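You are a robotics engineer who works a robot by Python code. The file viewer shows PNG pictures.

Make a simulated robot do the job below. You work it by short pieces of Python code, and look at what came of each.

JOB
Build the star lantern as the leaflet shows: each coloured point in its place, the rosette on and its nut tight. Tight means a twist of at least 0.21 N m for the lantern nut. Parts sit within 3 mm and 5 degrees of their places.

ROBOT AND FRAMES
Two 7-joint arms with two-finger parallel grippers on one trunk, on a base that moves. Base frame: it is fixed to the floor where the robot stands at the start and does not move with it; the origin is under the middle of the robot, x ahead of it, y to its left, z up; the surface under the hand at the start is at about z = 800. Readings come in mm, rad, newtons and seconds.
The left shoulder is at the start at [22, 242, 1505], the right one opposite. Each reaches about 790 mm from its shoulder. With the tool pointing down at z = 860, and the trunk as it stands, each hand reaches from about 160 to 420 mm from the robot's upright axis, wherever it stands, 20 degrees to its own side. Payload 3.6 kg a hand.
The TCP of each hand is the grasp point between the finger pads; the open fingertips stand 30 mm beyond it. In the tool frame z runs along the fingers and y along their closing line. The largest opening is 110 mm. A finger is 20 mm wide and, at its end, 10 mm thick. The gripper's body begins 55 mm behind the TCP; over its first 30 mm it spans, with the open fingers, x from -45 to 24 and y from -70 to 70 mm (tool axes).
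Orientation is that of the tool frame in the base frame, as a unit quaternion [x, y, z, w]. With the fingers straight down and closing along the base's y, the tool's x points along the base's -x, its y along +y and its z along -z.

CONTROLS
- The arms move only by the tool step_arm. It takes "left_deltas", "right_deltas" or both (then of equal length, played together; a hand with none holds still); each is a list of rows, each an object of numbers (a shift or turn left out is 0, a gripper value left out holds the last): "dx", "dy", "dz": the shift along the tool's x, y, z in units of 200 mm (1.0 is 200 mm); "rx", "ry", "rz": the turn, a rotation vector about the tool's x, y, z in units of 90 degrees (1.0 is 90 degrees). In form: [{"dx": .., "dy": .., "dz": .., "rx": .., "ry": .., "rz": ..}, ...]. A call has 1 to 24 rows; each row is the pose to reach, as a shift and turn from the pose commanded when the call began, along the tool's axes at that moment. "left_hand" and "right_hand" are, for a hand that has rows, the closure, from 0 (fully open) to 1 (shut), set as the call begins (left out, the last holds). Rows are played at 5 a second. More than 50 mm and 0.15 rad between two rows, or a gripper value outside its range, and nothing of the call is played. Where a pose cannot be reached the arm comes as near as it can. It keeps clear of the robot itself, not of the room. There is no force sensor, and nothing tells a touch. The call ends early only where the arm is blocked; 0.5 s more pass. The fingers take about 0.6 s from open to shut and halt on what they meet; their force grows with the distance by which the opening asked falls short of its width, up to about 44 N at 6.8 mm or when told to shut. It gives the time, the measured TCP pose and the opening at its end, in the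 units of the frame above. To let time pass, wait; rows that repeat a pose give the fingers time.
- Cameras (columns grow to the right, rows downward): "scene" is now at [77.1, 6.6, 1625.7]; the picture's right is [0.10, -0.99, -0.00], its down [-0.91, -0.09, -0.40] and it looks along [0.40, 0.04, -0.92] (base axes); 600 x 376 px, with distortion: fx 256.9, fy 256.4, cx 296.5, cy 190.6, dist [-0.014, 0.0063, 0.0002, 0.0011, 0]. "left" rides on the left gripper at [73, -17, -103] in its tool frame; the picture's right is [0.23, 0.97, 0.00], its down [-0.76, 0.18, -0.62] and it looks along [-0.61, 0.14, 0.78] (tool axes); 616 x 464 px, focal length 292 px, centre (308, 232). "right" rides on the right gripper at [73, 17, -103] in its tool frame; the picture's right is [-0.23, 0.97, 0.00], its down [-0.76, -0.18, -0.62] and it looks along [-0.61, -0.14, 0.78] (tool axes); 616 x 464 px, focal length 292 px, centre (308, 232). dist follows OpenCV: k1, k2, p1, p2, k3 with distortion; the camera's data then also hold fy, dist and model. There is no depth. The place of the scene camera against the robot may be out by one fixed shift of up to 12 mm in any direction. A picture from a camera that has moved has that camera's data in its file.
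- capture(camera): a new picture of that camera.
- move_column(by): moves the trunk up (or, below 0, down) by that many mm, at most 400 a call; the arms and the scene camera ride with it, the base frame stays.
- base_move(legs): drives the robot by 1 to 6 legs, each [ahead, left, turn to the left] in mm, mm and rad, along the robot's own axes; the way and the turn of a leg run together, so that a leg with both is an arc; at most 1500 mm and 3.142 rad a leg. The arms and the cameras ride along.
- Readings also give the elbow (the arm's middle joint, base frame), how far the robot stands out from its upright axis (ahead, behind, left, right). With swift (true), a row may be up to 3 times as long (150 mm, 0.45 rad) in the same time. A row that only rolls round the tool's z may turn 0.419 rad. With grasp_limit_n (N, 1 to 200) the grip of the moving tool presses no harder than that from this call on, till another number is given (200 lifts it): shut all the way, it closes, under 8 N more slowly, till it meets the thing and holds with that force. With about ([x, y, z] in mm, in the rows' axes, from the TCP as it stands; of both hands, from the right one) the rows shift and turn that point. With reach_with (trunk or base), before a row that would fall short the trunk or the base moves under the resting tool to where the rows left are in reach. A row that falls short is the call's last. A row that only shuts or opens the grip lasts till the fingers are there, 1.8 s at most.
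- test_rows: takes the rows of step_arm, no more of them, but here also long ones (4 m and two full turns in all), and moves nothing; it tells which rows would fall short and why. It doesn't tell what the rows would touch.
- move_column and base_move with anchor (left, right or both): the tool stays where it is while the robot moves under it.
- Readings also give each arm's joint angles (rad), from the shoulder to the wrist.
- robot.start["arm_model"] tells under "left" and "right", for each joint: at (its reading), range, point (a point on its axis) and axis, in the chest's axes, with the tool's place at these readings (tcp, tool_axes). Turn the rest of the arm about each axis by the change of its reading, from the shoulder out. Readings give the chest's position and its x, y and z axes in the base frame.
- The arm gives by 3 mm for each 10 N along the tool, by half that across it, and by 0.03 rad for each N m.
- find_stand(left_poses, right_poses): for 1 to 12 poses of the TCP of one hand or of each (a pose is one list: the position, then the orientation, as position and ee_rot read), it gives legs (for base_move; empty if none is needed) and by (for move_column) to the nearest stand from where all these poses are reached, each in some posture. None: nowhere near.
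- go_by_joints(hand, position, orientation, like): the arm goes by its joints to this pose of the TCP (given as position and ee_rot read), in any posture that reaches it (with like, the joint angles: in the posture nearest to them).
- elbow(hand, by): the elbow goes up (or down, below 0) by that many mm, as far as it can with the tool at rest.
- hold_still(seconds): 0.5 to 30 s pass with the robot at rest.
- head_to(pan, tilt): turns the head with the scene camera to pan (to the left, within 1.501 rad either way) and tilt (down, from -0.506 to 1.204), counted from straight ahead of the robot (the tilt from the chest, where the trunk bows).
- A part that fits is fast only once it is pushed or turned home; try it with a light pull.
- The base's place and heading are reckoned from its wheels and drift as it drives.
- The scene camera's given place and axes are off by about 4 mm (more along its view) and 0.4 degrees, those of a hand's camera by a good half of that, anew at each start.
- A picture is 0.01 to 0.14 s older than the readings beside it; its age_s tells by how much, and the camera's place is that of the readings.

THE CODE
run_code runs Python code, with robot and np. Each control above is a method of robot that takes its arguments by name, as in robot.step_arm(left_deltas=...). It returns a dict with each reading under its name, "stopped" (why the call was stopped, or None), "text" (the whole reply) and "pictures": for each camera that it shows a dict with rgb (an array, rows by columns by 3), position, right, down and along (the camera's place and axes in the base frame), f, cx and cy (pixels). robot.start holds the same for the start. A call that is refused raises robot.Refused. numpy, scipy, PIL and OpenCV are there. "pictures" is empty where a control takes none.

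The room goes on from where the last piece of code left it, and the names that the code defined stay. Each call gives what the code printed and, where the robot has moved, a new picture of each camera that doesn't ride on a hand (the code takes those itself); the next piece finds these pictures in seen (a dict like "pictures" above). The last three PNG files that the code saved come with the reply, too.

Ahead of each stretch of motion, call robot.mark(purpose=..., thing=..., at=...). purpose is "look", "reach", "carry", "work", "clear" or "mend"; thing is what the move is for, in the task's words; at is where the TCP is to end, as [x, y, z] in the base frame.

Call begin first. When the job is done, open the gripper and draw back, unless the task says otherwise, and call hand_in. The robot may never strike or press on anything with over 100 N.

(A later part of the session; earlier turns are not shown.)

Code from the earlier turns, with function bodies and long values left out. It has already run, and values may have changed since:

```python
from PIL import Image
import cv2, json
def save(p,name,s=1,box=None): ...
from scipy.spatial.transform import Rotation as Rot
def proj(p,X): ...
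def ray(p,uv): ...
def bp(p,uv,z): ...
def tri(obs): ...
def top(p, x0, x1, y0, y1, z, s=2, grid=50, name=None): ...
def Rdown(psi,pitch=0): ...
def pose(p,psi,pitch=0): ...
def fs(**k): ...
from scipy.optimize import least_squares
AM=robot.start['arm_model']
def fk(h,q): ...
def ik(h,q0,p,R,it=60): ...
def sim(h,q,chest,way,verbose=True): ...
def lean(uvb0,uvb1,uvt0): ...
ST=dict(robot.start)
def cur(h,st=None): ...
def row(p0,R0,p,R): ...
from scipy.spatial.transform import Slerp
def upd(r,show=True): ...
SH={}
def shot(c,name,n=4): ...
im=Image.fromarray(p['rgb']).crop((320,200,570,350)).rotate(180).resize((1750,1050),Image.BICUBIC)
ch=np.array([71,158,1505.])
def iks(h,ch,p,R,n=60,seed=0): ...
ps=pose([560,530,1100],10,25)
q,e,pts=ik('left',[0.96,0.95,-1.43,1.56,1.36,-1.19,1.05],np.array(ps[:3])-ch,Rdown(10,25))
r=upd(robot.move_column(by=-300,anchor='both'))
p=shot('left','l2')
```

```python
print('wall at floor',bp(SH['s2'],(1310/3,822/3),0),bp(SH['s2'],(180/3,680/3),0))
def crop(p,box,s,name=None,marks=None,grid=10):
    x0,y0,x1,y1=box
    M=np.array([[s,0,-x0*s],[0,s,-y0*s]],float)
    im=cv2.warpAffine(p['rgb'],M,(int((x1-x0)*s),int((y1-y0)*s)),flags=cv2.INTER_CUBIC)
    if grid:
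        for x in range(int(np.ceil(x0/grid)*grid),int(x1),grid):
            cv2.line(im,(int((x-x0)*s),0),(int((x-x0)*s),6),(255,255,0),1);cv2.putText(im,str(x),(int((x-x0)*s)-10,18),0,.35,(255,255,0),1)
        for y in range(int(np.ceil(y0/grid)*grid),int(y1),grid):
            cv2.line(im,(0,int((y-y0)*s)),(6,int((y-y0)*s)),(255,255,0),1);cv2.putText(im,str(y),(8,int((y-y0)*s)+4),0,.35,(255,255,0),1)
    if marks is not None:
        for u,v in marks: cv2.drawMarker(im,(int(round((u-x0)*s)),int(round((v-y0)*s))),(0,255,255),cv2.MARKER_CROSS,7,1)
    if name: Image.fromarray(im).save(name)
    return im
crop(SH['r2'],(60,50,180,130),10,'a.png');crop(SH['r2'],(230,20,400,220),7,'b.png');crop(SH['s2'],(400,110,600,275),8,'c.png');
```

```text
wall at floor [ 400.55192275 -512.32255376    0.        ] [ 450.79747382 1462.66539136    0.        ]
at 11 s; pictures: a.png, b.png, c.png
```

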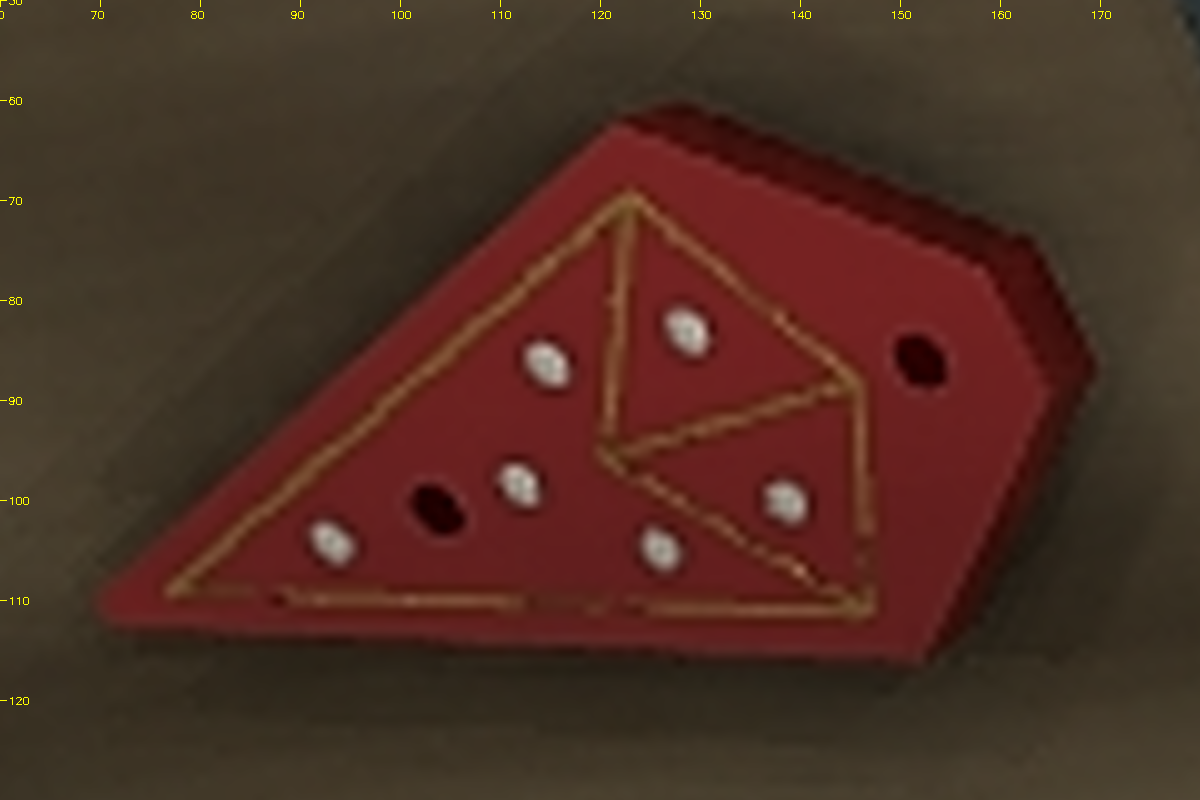

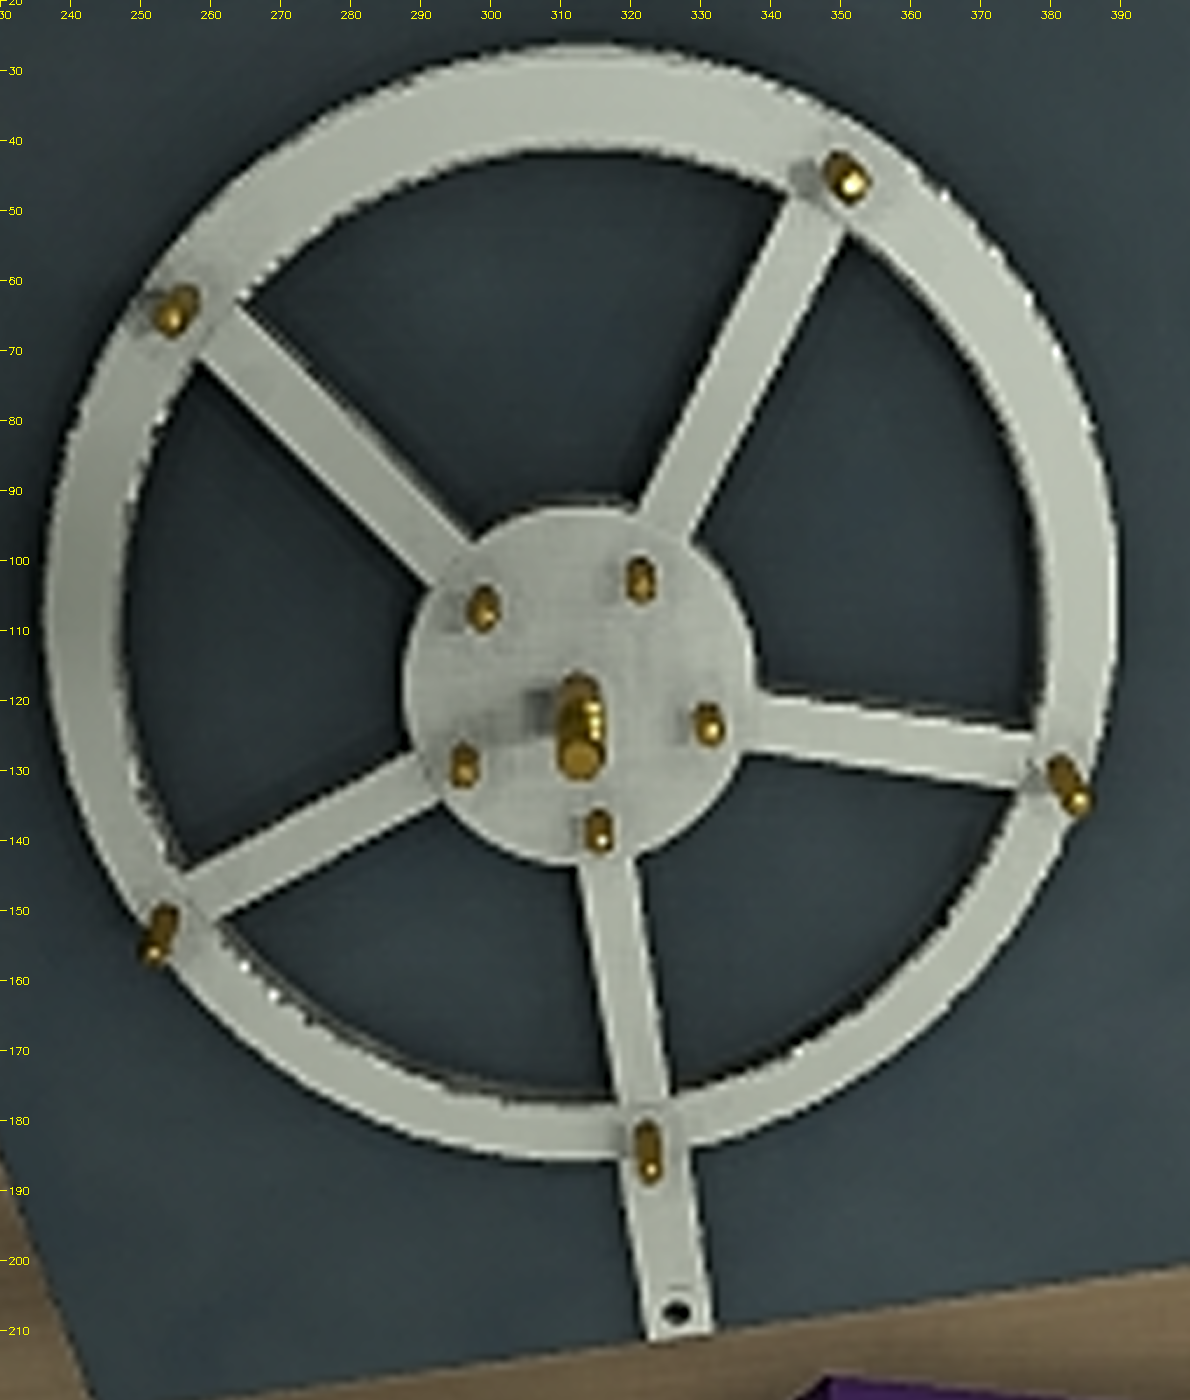

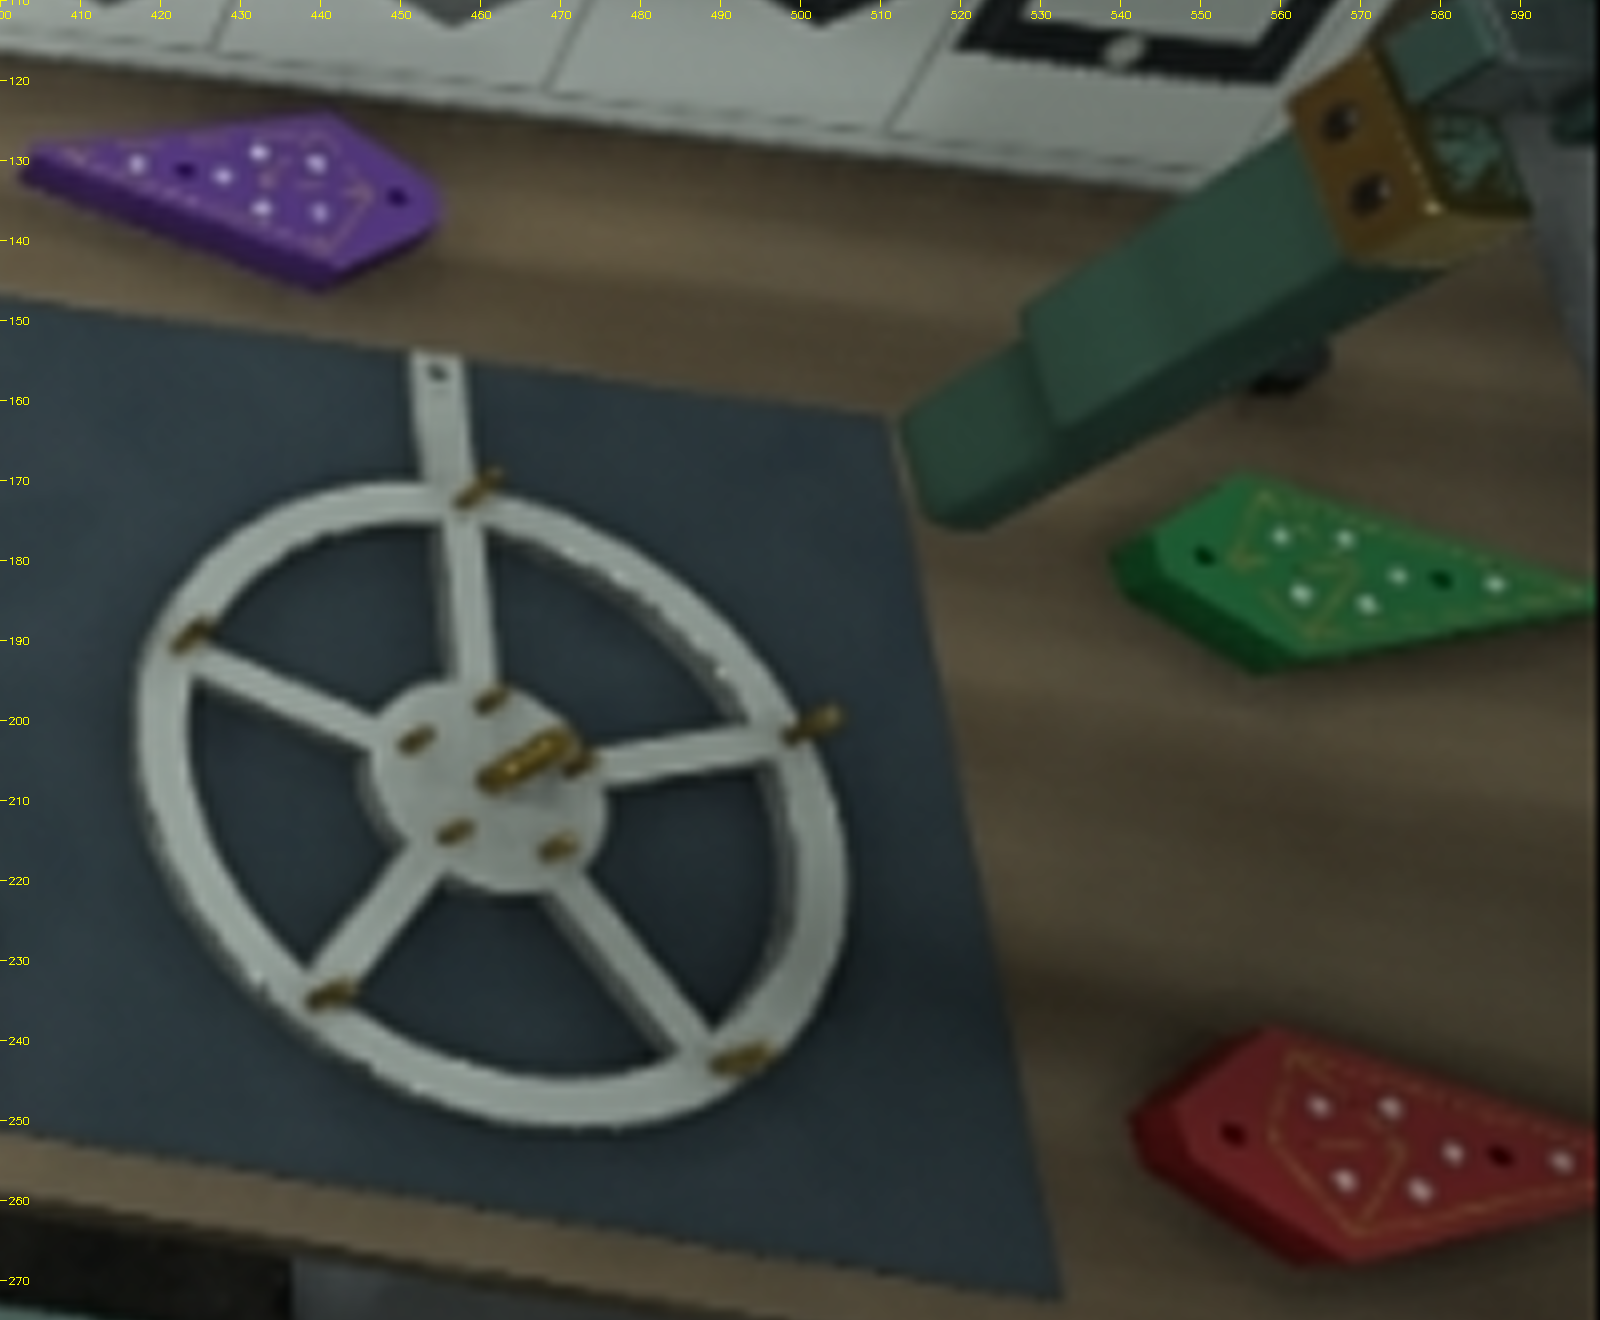

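```python
r2,s2=SH['r2'],SH['s2']
A=lambda x,y:(60+x/10,50+y/10);B=lambda x,y:(230+x/7,20+y/7);C=lambda x,y:(400+x/8,110+y/8)
for n,a,c in[('hin',A(921,360),C(1233,1134)),('hout',A(438,509),C(1499,1156)),('sh+',A(920,662),C(1275,1028)),('sh-',A(620,122),C(1352,1262)),('sh- bot',A(682,100),C(1300,1270)),('mat',(489/2,443/2),C(888,418)),('mat2',(343/2,60/2),C(1063,1301)),('hang',B(676,1312),C(437,372)),('stud',B(580,760),C(553,744)),('studb',B(578,692),C(490,779)),('p0 tip',B(651,1172),C(495,478)),('p0 b',B(648,1132),C(462,500)),('i0 tip',B(599,842),C(500,694)),('i0 b',B(598,822),C(481,706))]:
    X,e=tri([(r2,a),(s2,c)]);print(n,X.round(1),e)
for z in(812,):
    for n,a in[('hin',A(921,360)),('hout',A(438,509)),('sh+',A(920,662)),('sh-',A(620,122)),('b-',A(982,267)),('b+',A(1052,392)),('t+',A(108,622)),('t-',A(95,600)),('d',A(687,331)),('d',A(786,501)),('d',A(547,364)),('d',A(660,549)),('d',A(519,485)),('d',A(332,542))]:print(n,bp(r2,a,z).round(1))
```

```text
hin [ 336.8 -311.   837.7] [array([0.9, 0.8]), array([0.4, 0.5])]
hout [ 336.8 -365.8  842.3] [array([0.5, 0.4]), array([0.2, 0.2])]
sh+ [ 363.6 -327.3  839. ] [array([0.7, 0.7]), array([0.3, 0.4])]
sh- [ 309.9 -327.6  838.7] [array([0.1, 0.1]), array([0., 0.])]
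sh- bot [ 309.7 -327.6  826. ] [array([-0.,  0.]), array([-0., -0.])]
mat [ 538.2 -291.4  818.8] [array([0.5, 2.3]), array([-0.3,  1.5])]
mat2 [ 297.4 -272.8  823.4] [array([0.2, 0.2]), array([0.1, 0.1])]
hang [ 543.4 -167.8  816.1] [array([0.4, 2.1]), array([-0.2,  1.3])]
stud [ 415.2 -158.9  850.3] [array([0.7, 1.8]), array([0.1, 1. ])]
studb [ 413.9 -158.2  825.1] [array([1.1, 2.6]), array([0.3, 1.4])]
p0 tip [ 496.7 -164.2  838.2] [array([0.5, 2. ]), array([-0.1,  1.2])]
p0 b [ 497.3 -164.1  823.1] [array([0.6, 2.3]), array([-0.1,  1.4])]
i0 tip [ 436.1 -160.1  831.6] [array([0.7, 2. ]), array([0.1, 1.1])]
i0 b [ 435.9 -160.   823.3] [array([0.7, 2. ]), array([0.1, 1.2])]
hin [ 338.3 -324.9  812. ]
hout [ 339.3 -387.4  812. ]
sh+ [ 367.4 -343.2  812. ]
sh- [ 310.1 -343.1  812. ]
b- [ 331.5 -313.2  812. ]
b+ [ 344.6 -312.5  812. ]
t+ [ 341.1 -433.2  812. ]
t- [ 338.6 -432.9  812. ]
d [ 329.6 -348.4  812. ]
d [ 347.8 -348.1  812. ]
d [ 328.9 -365.6  812. ]
d [ 349.1 -365.3  812. ]
d [ 339.2 -376.7  812. ]
d [ 339.5 -401.6  812. ]
at 11 s; pictures: none, as the robot has not moved
```

```python
CMD={h:cur(h) for h in('left','right')}
def psi_of(R): return np.degrees(np.arctan2(-R[1,0],-R[0,0]))
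def dense(p0,R0,way,blend=40):
    # way: list of (pos,R); corners rounded
    Ps=[np.array(p0,float)]+[np.array(w[0],float) for w in way];Rs=[R0]+[w[1] for w in way]
    n=len(way);sl=Slerp(np.arange(n+1),Rot.from_matrix(np.array(Rs)))
    L=[np.linalg.norm(Ps[i+1]-Ps[i]) for i in range(n)]
    u=np.linspace(0,n,n*200+1);X=np.array([np.interp(u,np.arange(n+1),[p[k] for p in Ps]) for k in range(3)]).T
    for i in range(1,n):
        b=min(blend,.45*L[i-1],.45*L[i])
        if b<.5: continue
        a0,a1=i-b/L[i-1],i+b/L[i];m=(u>=a0)&(u<=a1)
        s=np.where(u[m]<i,.5*(u[m]-a0)/(i-a0),.5+.5*(u[m]-i)/(a1-i))[:,None]
        Pa=Ps[i]+(Ps[i-1]-Ps[i])*b/L[i-1];Pb=Ps[i]+(Ps[i+1]-Ps[i])*b/L[i]
        X[m]=(1-s)**2*Pa+2*s*(1-s)*Ps[i]+s*s*Pb
    return X,sl(u)
def plan(h,way,step=38,ang=.135,n=None,blend=40,start=None):
    p0,R0=start or CMD[h];X,Rr=dense(p0,R0,way,blend)
    ds=np.maximum(np.linalg.norm(np.diff(X,axis=0),axis=1)/step,(Rr[:-1].inv()*Rr[1:]).magnitude()/ang)+1e-9
    s=np.r_[0,np.cumsum(ds)]
    if n is None: n=int(np.ceil(s[-1]+1.0))
    w=np.ones(n)
    if n>2: w[0]=w[-1]=.5
    t=np.cumsum(w)/w.sum()*s[-1];idx=np.clip(np.searchsorted(s,t-1e-9),0,len(s)-1);idx[-1]=len(s)-1
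    return [(X[i],Rr[i].as_matrix()) for i in idx]
def play(left=None,right=None,lh=None,rh=None,test=False,show=True,**kw):
    seq={h:v for h,v in(('left',left),('right',right)) if v};n=max(len(v) for v in seq.values())
    for h in seq: seq[h]=list(seq[h])+[seq[h][-1]]*(n-len(seq[h]))
    if test:
        k=int(np.ceil(n/24));ii=sorted(set(list(range(k-1,n,k))+[n-1]))[-24:]
        return robot.test_rows(**{h+'_deltas':[row(*CMD[h],*v[i]) for i in ii] for h,v in seq.items()})['text']
    for i in range(0,n,24):
        a={h+'_deltas':[row(*CMD[h],*w) for w in v[i:i+24]] for h,v in seq.items()}
        if lh is not None and 'left' in seq: a['left_hand']=float(lh)
        if rh is not None and 'right' in seq: a['right_hand']=float(rh)
        r=upd(robot.step_arm(**a,**kw),False)
        for h,v in seq.items(): CMD[h]=v[i:i+24][-1]
        extra=[l for l in r['text'].split('\n') if l.split(':')[0] not in robot.start]
        if extra: print('NOTE',extra)
        if r['stopped']: print('STOPPED',r['stopped']);break
    for h in seq:
        p,R=cur(h)
        if show: print(h,'t',ST['t'],p,'psi %.2f'%psi_of(R),'err',(p-CMD[h][0]).round(1),np.degrees(Rot.from_matrix(R@CMD[h][1].T).as_rotvec()).round(2),'w',ST[h+'_gripper_width'],'q',np.round(ST[h+'_joint angles'],2),'elb',ST[h+'_elbow'],'chest',ST['chest position'])
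    return r
pl=plan('right',[([338,-352,925],Rdown(-90))]);print(len(pl),play(right=pl,test=True))
robot.mark(purpose='reach',thing='red point',at=[338,-352,925])
play(right=pl,rh=0.25)
save(shot('right','r3'),'r.png',2)
```

```text
13 every row is in reach
NOTE ["right joints allow a turn about the tool's z of: [5.236, -1.222]"]
right t 14.7 [ 337.  -352.7  924.3] psi -89.84 err [-1.  -0.7 -0.7] [-0.    0.32  0.16] w 82.9 q [ 1.74  1.9  -1.89  2.11 -2.2   1.59 -1.81] elb [59.5, -384.7, 1188.1] chest [117.8, 158.3, 1202.3]
at 15 s; pictures: scene, r.png
```

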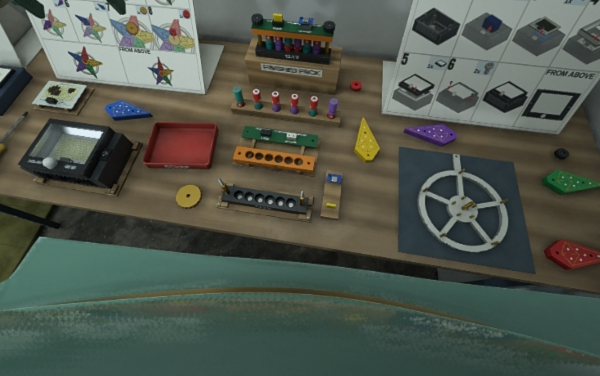

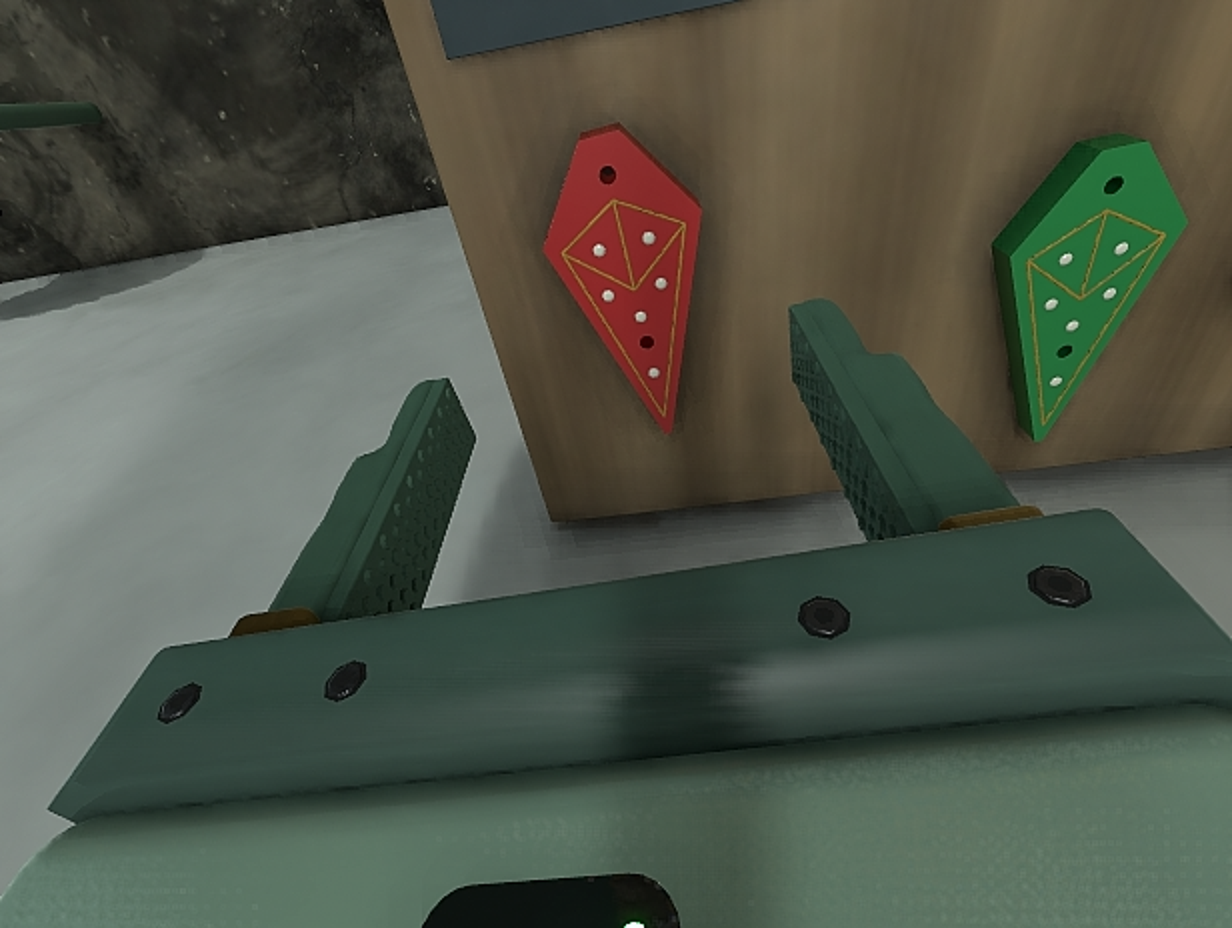

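```python
def blob(p,uv,kind,rad):
    s=6;W=int(np.ceil(rad*2.2));x0,y0=int(round(uv[0]))-W,int(round(uv[1]))-W
    if x0<0 or y0<0 or x0+2*W>=p['rgb'].shape[1] or y0+2*W>=p['rgb'].shape[0]: return None
    im=crop(p,(x0,y0,x0+2*W,y0+2*W),s,grid=0).astype(np.float32)
    if kind=='dot': g=im.min(2)
    else:
        c=np.median(im.reshape(-1,3),0);g=-im[...,int(np.argmax(c))]
    yy,xx=np.mgrid[:g.shape[0],:g.shape[1]];d=np.hypot(xx/s+x0-uv[0],yy/s+y0-uv[1])
    bg=np.median(g[d<rad*2.1]);gs=cv2.GaussianBlur(g,(0,0),s*rad*.3);gs2=np.where(d<rad*1.3,gs,-1e9);k=np.unravel_index(gs2.argmax(),g.shape);pk=gs[k]
    if pk-bg<12: return None
    m=(g>bg+(.35 if kind=='dot' else .45)*(pk-bg)).astype(np.uint8);n,lab=cv2.connectedComponents(m)
    if lab[k]==0: return None
    cs,_=cv2.findContours((lab==lab[k]).astype(np.uint8),cv2.RETR_EXTERNAL,cv2.CHAIN_APPROX_NONE);hull=cv2.convexHull(cs[0]);M=cv2.moments(hull)
    if M['m00']<1: return None
    r=np.sqrt(M['m00']/np.pi)/s
    if r>rad*1.6 or r<rad*.4: return None
    return np.array([M['m10']/M['m00']/s+x0,M['m01']/M['m00']/s+y0]),r
KP=np.array([[0,0,0],[62.5,0,0],[23.3,9.1,.6],[23.3,-9.1,.6],[40.5,10.1,.6],[40.5,-10.1,.6],[51.8,0,.6],[76.7,0,.6]])
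def Rz(d): return Rot.from_euler('z',d,degrees=True).as_matrix()
def kpts(x,y,z,th,K=None): return (KP if K is None else K)@Rz(th).T+[x,y,z]
def detect(p,X,skip=()):
    out={}
    for i,x in enumerate(X):
        if i in skip: continue
        rad=(2.6 if i<2 else 2.3)*p['f']/((x-p['position'])@p['along'])*.93
        b=blob(p,proj(p,x),'hole' if i<2 else 'dot',rad)
        if b is not None: out[i]=b[0]
    return out
def guess(p,uv0,uv1,z):
    a,b=bp(p,uv0,z),bp(p,uv1,z);th=np.degrees(np.arctan2(*(b-a)[[1,0]]));K=KP*np.linalg.norm(b-a)/KP[1,0]
    return kpts(*a,th,K)
r3=SH['r3'];OBS=[]
def addobs(sn,name,uv0,uv1,z=812,skip=()):
    p=SH[sn];d=detect(p,guess(p,uv0,uv1,z),skip);OBS.append((sn,name,d));print(sn,name,len(d));return d
d1=addobs('r2','red',A(921,360),A(438,509));d2=addobs('r3','red',(304,87.5),(323.2,171));d3=addobs('r3','green',(557,92.5),(532.3,175.5))
d4=addobs('r2','purple',(678/2,476/2),(759/2,466/2))
for i in d1: print(i,*tri([(r2,d1[i]),(r3,d2[i])]))
crop(r3,(260,50,610,230),5,'a.png',list(d2.values())+list(d3.values()));crop(r2,(320,205,420,260),10,'b.png',list(d4.values()));
```

```text
r2 red 8
r3 red 8
r3 green 8
r2 purple 8
0 [ 338.95679293 -325.4785063   810.63902833] [array([0.4, 0.4]), array([-0.6,  0.5])]
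1 [ 339.98833206 -391.82940958  805.75914889] [array([0.1, 0.1]), array([-0.1,  0.1])]
2 [ 348.57006315 -349.44680303  809.35891194] [array([0.4, 0.3]), array([-0.5,  0.4])]
3 [ 330.03161409 -349.72662811  809.24970763] [array([0.3, 0.2]), array([-0.3,  0.3])]
4 [ 349.90414966 -367.76927547  807.76930446] [array([0.4, 0.3]), array([-0.4,  0.4])]
5 [ 329.23413509 -367.59496216  808.53076891] [array([0.2, 0.1]), array([-0.1,  0.2])]
6 [ 339.70408044 -379.45782547  807.47194165] [array([0.2, 0.1]), array([-0.2,  0.2])]
7 [ 340.14835074 -406.93921404  804.93112612] [array([-0.1, -0. ]), array([ 0. , -0.1])]
at 15 s; pictures: a.png, b.png
```

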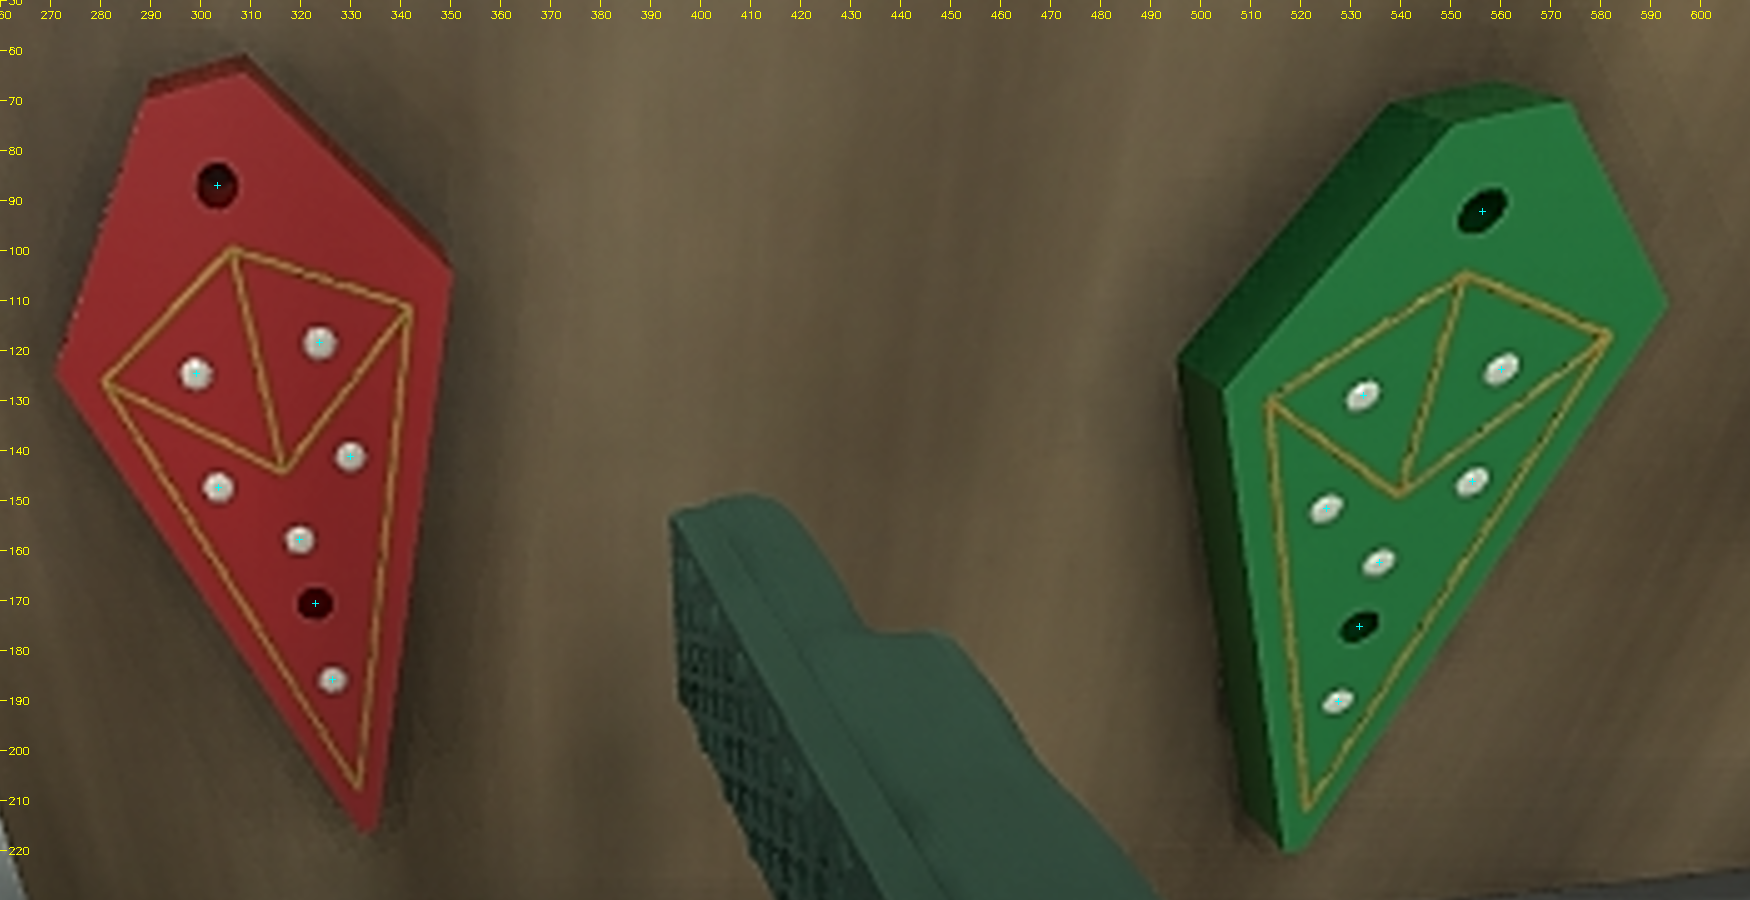

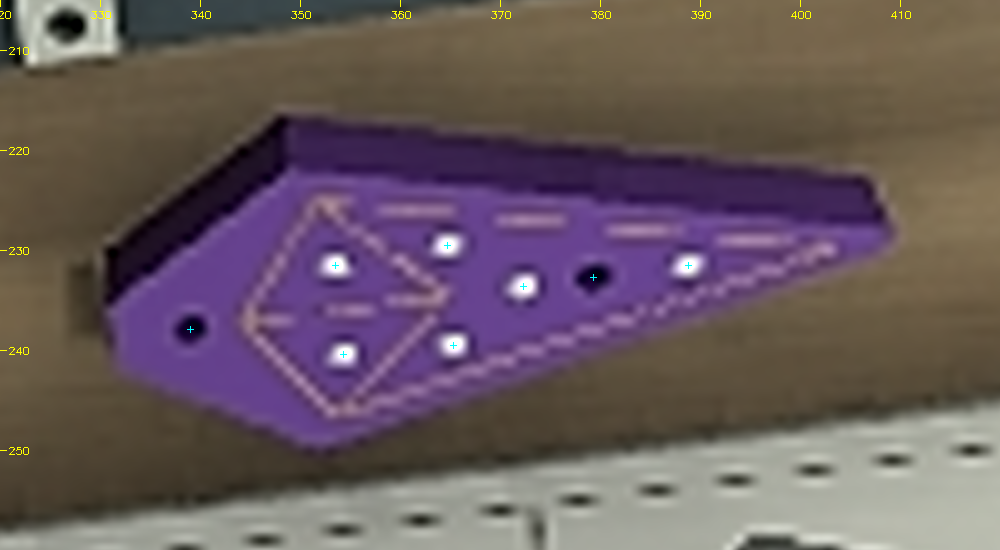

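```python
def camR(p):
    M=np.array([p['right'],p['down'],p['along']]).T;U,_,Vt=np.linalg.svd(M);return U@Vt
def mount(c):
    ps=[p for p in SH.values() if p['cam']==c]
    Rm=Rot.from_matrix([p['R'].T@camR(p) for p in ps]).mean().as_matrix();t=np.mean([p['R'].T@(p['position']-p['tcp']) for p in ps],0)
    return Rm,t,[np.round(p['R'].T@(p['position']-p['tcp']),1) for p in ps]
print(mount('right'))
def corr(p,c,n=None):
    q=dict(p);R=camR(p);pos=p['position']+R@c[3:6];R=R@Rot.from_rotvec(np.radians(c[:3])).as_matrix()
    if n is not None: R=Rot.from_rotvec(np.radians(n[:3])).as_matrix()@R;pos=pos+n[3:]
    q.update(position=pos,right=R[:,0],down=R[:,1],along=R[:,2],cx=p['cx']-.5,cy=p['cy']-.5);return q
def pinxy(F,k,j): # k spoke (0 red, clockwise), j 0 hub,1 rim,2 stud
    a=np.radians(F['th']-72*k);r=(F['ri'],F['ro'],0)[j];return np.array([F['x']+r*np.cos(a),F['y']+r*np.sin(a)])
def pinseg(F,k,j):
    xy=pinxy(F,k,j);return np.r_[xy,F['z']],np.r_[xy,F['z']+(F['hi'],F['ho'],F['hs'])[j]]
def pin_contour(p,F,k,j):
    a,b=pinseg(F,k,j);ua,ub=proj(p,a),proj(p,b);rp=(4 if j==2 else 2.4)*p['f']/((b-p['position'])@p['along']);m=rp*1.5+5
    x0,y0=np.floor(np.minimum(ua,ub)-m).astype(int);x1,y1=np.ceil(np.maximum(ua,ub)+m).astype(int)
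    if x0<0 or y0<0 or x1>=616 or y1>=464: return None
    s=5;im=crop(p,(x0,y0,x1,y1),s,grid=0).astype(np.float32)
    g=((im[...,0]-im[...,2])/(im[...,0]+im[...,2]+15)>.30)&(im[...,1]>.55*im[...,0])
    n,lab,st,ce=cv2.connectedComponentsWithStats(g.astype(np.uint8))
    best=[i for i in range(1,n) if st[i,4]>(rp*s)**2*1.5]
    if not best: return None
    i=min(best,key=lambda i:np.linalg.norm(ce[i]/s+[x0,y0]-(ua+ub)/2))
    x,y,w,h=st[i,:4]
    if x==0 or y==0 or x+w==g.shape[1] or y+h==g.shape[0]: return None
    cs,_=cv2.findContours((lab==i).astype(np.uint8),cv2.RETR_EXTERNAL,cv2.CHAIN_APPROX_NONE);hull=cv2.convexHull(cs[0])[:,0].astype(float)
    hull=np.vstack([hull,hull[:1]]);d=np.r_[0,np.cumsum(np.linalg.norm(np.diff(hull,axis=0),axis=1))];t=np.linspace(0,d[-1],17)[:-1]
    return np.stack([np.interp(t,d,hull[:,0]),np.interp(t,d,hull[:,1])],1)/s+[x0,y0]
def rays(p,uv):
    d=p['along']+((uv[:,0]-p['cx'])/p['f'])[:,None]*p['right']+((uv[:,1]-p['cy'])/p['f'])[:,None]*p['down'];return d/np.linalg.norm(d,axis=1)[:,None]
def pin_res(p,F,k,j,uv):
    a,b=pinseg(F,k,j);D=rays(p,uv);o=p['position'];rad=F['rs'] if j==2 else F['rp']
    # height at which each ray is nearest to the pin's axis
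    t=((a[:2]-o[:2])*D[:,:2]).sum(1)/(D[:,:2]**2).sum(1);zz=o[2]+t*D[:,2]
    zc=np.clip(zz,a[2],b[2]-(0 if j==2 else rad));X=o+D*((zc-o[2])/D[:,2])[:,None]
    flat=np.linalg.norm(X[:,:2]-a[:2],axis=1)-rad
    if j==2: r=flat
    else:
        c=b-[0,0,rad];v=c-o;sph=np.linalg.norm(v-(D@v)[:,None]*D,axis=1)-rad
        w=(o+D*(D@v)[:,None])[:,2]>c[2];r=np.where(w,sph,flat)
    return r*p['f']/np.linalg.norm(b-o)
V=dict(right=np.zeros(6),left=np.zeros(6),K=np.array([62.5,23.3,9.1,40.5,10.1,51.8,76.7,.6]),zt=np.array([812.]),
 red=np.array([338.5,-325,-89.]),green=np.array([507,-365,-90.]),purple=np.array([603,-160,87.]),
 F=np.array([419,-159,-4,806,22,84.5,9,16,28,2.3,3.8]))
FK=['x','y','th','z','ri','ro','hi','ho','hs','rp','rs']
def Fd(v,name='F'):
    F=dict(zip(FK,v['F']))
    if name!='F': F.update(zip(FK[:3],v[name]))
    return F
def Kmod(k): return np.array([[0,0,0],[k[0],0,0],[k[1],k[2],k[7]],[k[1],-k[2],k[7]],[k[3],k[4],k[7]],[k[3],-k[4],k[7]],[k[5],0,k[7]],[k[6],0,k[7]]])
def cam(sn,v=None):
    v=v or V;p=SH[sn];return corr(p,v[p['cam']],v.get('n_'+sn))
PINS=[];PTS=[]
def addpins(sn,which=None,fn='F'):
    p=cam(sn);F=Fd(V,fn);ms=[]
    for k,j in which or [(k,j) for k in range(5) for j in(0,1)]+[(0,2)]:
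        c=pin_contour(p,F,k,j)
        if c is not None: PINS.append((sn,fn,k,j,c));ms+=list(c)
    print(sn,'pins',[(o[2],o[3]) for o in PINS if o[0]==sn]);return ms
def kite_world(v,name):
    x=v[name];K=Kmod(v['K'])
    if len(x)==3: return kpts(x[0],x[1],v['zt'][0],x[2],K)
    return K@(Rz(x[2])@Rot.from_euler('xy',x[4:6],degrees=True).as_matrix()).T+[x[0],x[1],x[3]]
def resid(v,parts=False):
    cs={};R={}
    def C(sn):
        if sn not in cs: cs[sn]=cam(sn,v)
        return cs[sn]
    for sn,name,d in OBS:
        ii=list(d);R[sn+':'+name]=(proj(C(sn),kite_world(v,name)[ii])-np.array([d[i] for i in ii])).ravel()/.15
    for sn,fn,k,j,c in PINS: R[f'{sn}:pin{k}{j}']=pin_res(C(sn),Fd(v,fn),k,j,c)/.4
    for sn,name,uv,sg in PTS: R[sn+':'+name]=(proj(C(sn),v[name])-uv)/sg
    for c in('right','left'): R['pr'+c]=v[c]/[.25,.25,.25,2,2,2]
    for k in v:
        if k.startswith('n_'): R[k]=v[k]/[.06,.06,.06,.3,.3,.3]
    R['L']=np.array([(v['F'][5]-v['F'][4]-v['K'][0])/.05,(v['K'][7]-.6)/.3])
    for f in EXTRA: R[f.__name__]=np.atleast_1d(f(v))
    return R if parts else np.concatenate(list(R.values()))
EXTRA=[]
def solve(keys=None,show=True):
    global V
    for sn in set(o[0] for o in OBS+PINS+PTS): V.setdefault('n_'+sn,np.zeros(6))
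    keys=keys or list(V);ix=np.cumsum([0]+[len(V[k]) for k in keys])
    def un(x): return {**V,**{k:x[ix[i]:ix[i+1]] for i,k in enumerate(keys)}}
    x0=np.concatenate([V[k] for k in keys])
    s=least_squares(lambda d:resid(un(x0+d)),np.zeros(len(x0)),loss='soft_l1',f_scale=2,max_nfev=25,diff_step=None)
    V=un(x0+s.x);sd=np.sqrt(np.diag(np.linalg.pinv(s.jac.T@s.jac)))
    if show:
        for i,k in enumerate(keys):
            if show=='all' or not k.startswith('n_'): print(k,V[k].round(2),'+-',sd[ix[i]:ix[i+1]].round(2))
        print({k:round(float(np.sqrt((r**2).mean())),1) for k,r in resid(V,True).items() if np.sqrt((r**2).mean())>1.2})
np.set_printoptions(suppress=True,linewidth=200)
ms=addpins('r2');crop(r2,(230,20,400,220),6,'b.png',ms)
crop(r2,(160,20,190,45),20,'a.png');crop(r3,(210,15,240,40),20,'c.png')
solve(show='all')
```

```text
(array([[-2.27920370e-01, -7.61994177e-01, -6.06149469e-01],
       [ 9.73679740e-01, -1.78201086e-01, -1.42099039e-01],
       [ 2.62146807e-04, -6.22582723e-01,  7.82553949e-01]]), array([  72.98718393,   16.51145504, -102.96056168]), [array([  73.1,   16.3, -103.2]), array([  72.8,   17.3, -103.2]), array([  73.8,   16. , -103. ]), array([  72.3,   16.5, -102.4])])
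r2 pins [(0, 0), (0, 1), (1, 0), (1, 1), (2, 0), (2, 1), (3, 0), (3, 1), (4, 0), (4, 1), (0, 2)]
right [-0.05 -0.19 -0.17 -0.58  0.23  0.18] +- [0.16 0.19 0.22 0.99 1.44 1.66]
left [-0. -0.  0. -0.  0. -0.] +- [0.25 0.25 0.25 2.   2.   2.  ]
K [61.93 22.89  8.98 39.88  9.97 50.88 75.82  0.12] +- [0.47 0.19 0.08 0.31 0.08 0.39 0.57 0.11]
zt [818.29] +- [2.7]
red [ 338.6  -324.14  -89.13] +- [0.8  0.83 0.28]
green [ 500.13 -364.28  -90.9 ] +- [1.84 1.47 0.3 ]
purple [ 599.83 -161.25   86.3 ] +- [2.11 1.68 0.38]
F [ 415.73 -161.23   -3.79  815.1    22.04   83.97    9.04   16.19   28.67    1.99    3.4 ] +- [1.29 0.9  0.28 3.34 0.2  0.65 0.63 0.63 1.15 0.06 0.15]
n_r2 [-0.01 -0.   -0.01  0.01 -0.01  0.01] +- [0.06 0.06 0.06 0.3  0.3  0.3 ]
n_r3 [ 0.    0.    0.01 -0.01  0.01 -0.01] +- [0.06 0.06 0.06 0.3  0.3  0.3 ]
{}
at 15 s; pictures: b.png, a.png, c.png
```

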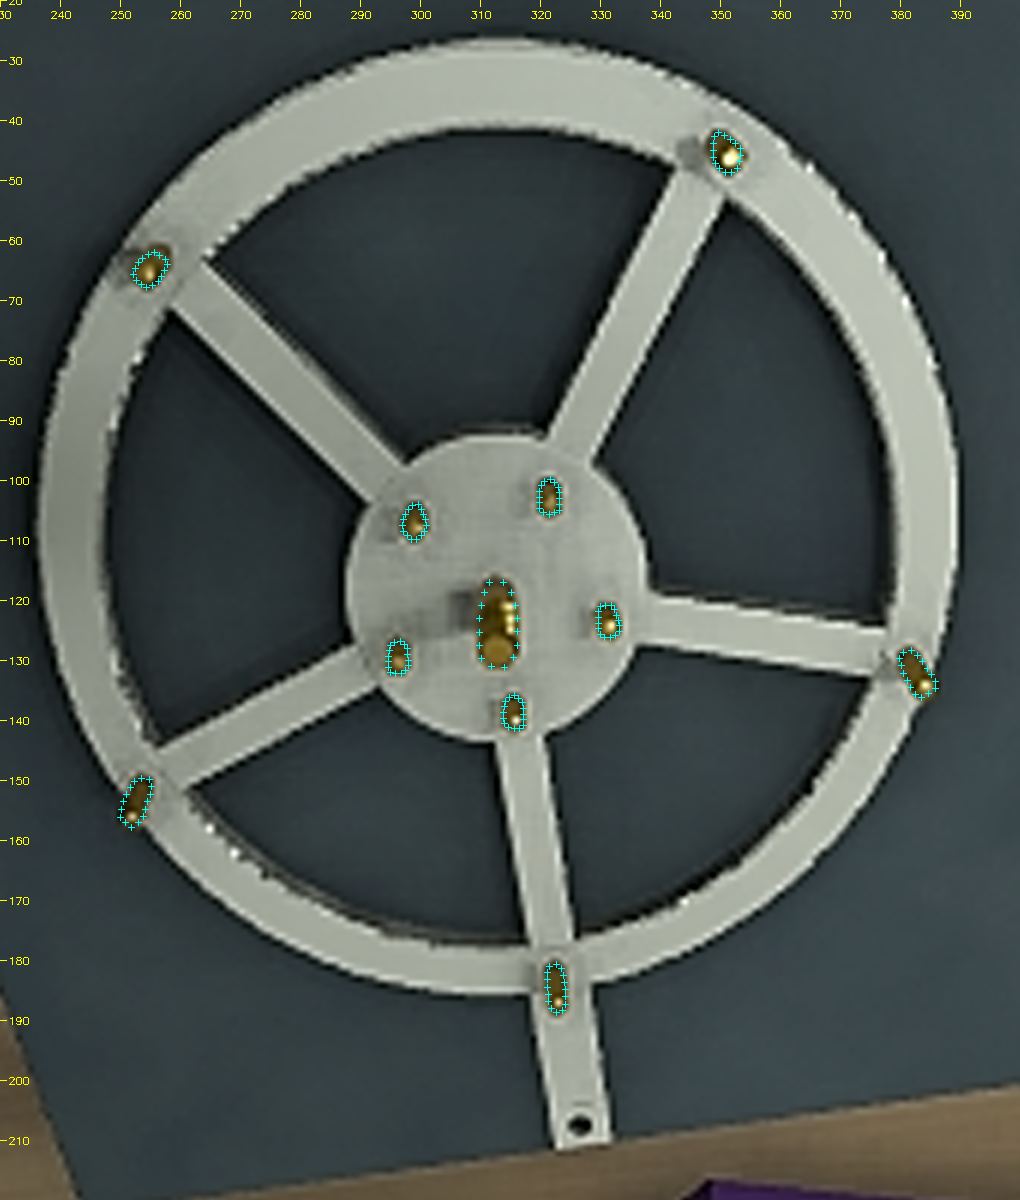

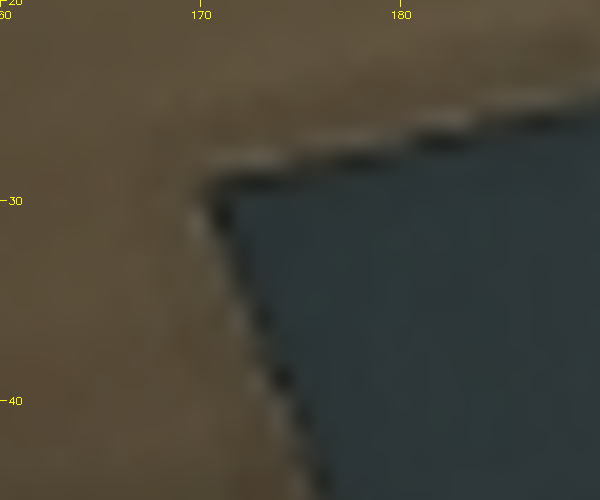

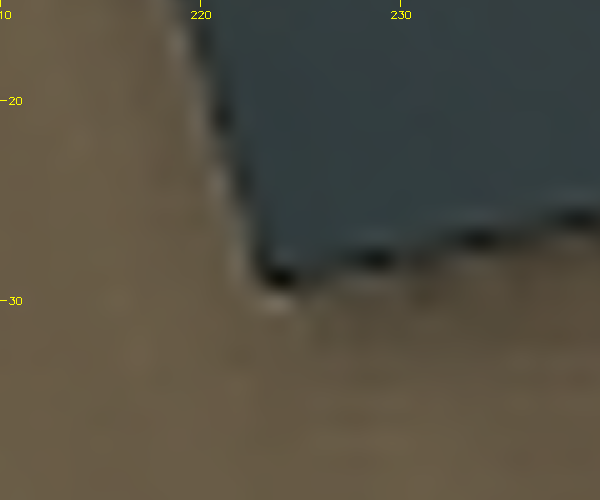

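```python
V['matc']=np.array([298,-278,805.])
PTS+=[('r2','matc',np.array([170.0,28.7]),.3),('r3','matc',np.array([223.1,29.7]),.3)]
def addk(sn,name,skip=()):
    d=detect(cam(sn),kite_world(V,name),skip);OBS.append((sn,name,d));print(sn,name,list(d));return d
d=addk('r2','green',skip=(0,2,3))
solve()
UG=41.5
def grasp_pose(name,flip=False,z=None):
    x=V[name];p=np.array([x[0],x[1],0])+Rz(x[2])@[UG,0,0];p[2]=z;return p,Rdown(x[2]+(180 if flip else 0))
g=grasp_pose('red',z=868);print(g[0])
robot.mark(purpose='reach',thing='red point',at=[*g[0][:2],837])
play(right=plan('right',[g],step=25))
shot('right','r4');d=addk('r4','red');d2=addk('r4','green');solve(show='all')
crop(SH['r4'],(0,0,616,320),2.5,'a.png',list(d.values())+list(d2.values()),grid=50);
```

```text
r2 green [1, 4, 5, 6, 7]
right [-0.03 -0.18 -0.16 -0.73  0.29  0.23] +- [0.11 0.18 0.21 0.9  1.4  1.64]
left [-0.  0. -0.  0. -0. -0.] +- [0.25 0.25 0.25 2.   2.   2.  ]
K [61.87 22.88  8.97 39.87  9.94 50.84 75.78  0.09] +- [0.38 0.16 0.07 0.25 0.07 0.31 0.46 0.11]
zt [818.42] +- [2.47]
red [ 338.51 -324.1   -89.13] +- [0.75 0.77 0.28]
green [ 499.97 -364.21  -90.89] +- [1.57 1.39 0.29]
purple [ 599.57 -161.29   86.29] +- [1.77 1.67 0.37]
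F [ 415.56 -161.26   -3.79  815.37   22.02   83.89    9.04   16.19   28.68    1.98    3.39] +- [1.09 0.89 0.27 2.93 0.18 0.53 0.62 0.62 1.13 0.06 0.15]
matc [ 296.01 -283.57  804.34] +- [0.58 0.56 2.52]
{'r2:green': 1.8}
[ 339.1399912  -365.59251104  868.        ]
NOTE ["right joints allow a turn about the tool's z of: [5.236, -1.222]"]
right t 15.9 [ 340.  -365.7  867.3] psi -89.35 err [ 0.9 -0.1 -0.7] [ 0.16  0.16 -0.22] w 82.9 q [ 1.7   1.82 -2.05  1.99 -2.15  1.33 -1.74] elb [81.3, -392.8, 1185.3] chest [117.6, 158.3, 1202.5]
r4 red [0, 1, 2, 3, 4, 5, 6, 7]
r4 green [1, 3, 5, 6, 7]
right [ 0.03 -0.15 -0.2  -0.58  0.67  0.47] +- [0.1  0.17 0.21 0.66 1.39 1.65]
left [ 0.  0. -0.  0. -0.  0.] +- [0.25 0.25 0.25 2.   2.   2.  ]
K [61.82 22.88  8.97 39.83  9.95 50.79 75.72  0.06] +- [0.25 0.11 0.05 0.17 0.05 0.21 0.31 0.08]
zt [818.49] +- [2.19]
red [ 338.82 -323.92  -89.07] +- [0.64 0.65 0.27]
green [ 500.18 -363.81  -90.81] +- [1.16 1.27 0.28]
purple [ 599.54 -160.91   86.32] +- [1.23 1.65 0.37]
F [ 415.67 -161.03   -3.74  815.54   22.     83.83    9.06   16.21   28.74    1.98    3.39] +- [0.85 0.85 0.27 2.54 0.15 0.37 0.62 0.62 1.13 0.06 0.14]
n_r2 [-0.01 -0.01 -0.01  0.02  0.    0.  ] +- [0.06 0.06 0.05 0.3  0.3  0.29]
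n_r3 [ 0.03 -0.01  0.04  0.1   0.32 -0.06] +- [0.05 0.05 0.04 0.24 0.28 0.23]
matc [ 296.28 -283.46  804.37] +- [0.51 0.51 2.31]
n_r4 [-0.02  0.01 -0.02 -0.11 -0.32  0.06] +- [0.05 0.05 0.04 0.24 0.28 0.27]
{'r2:green': 1.8, 'L': 1.3}
at 16 s; pictures: scene, a.png
```

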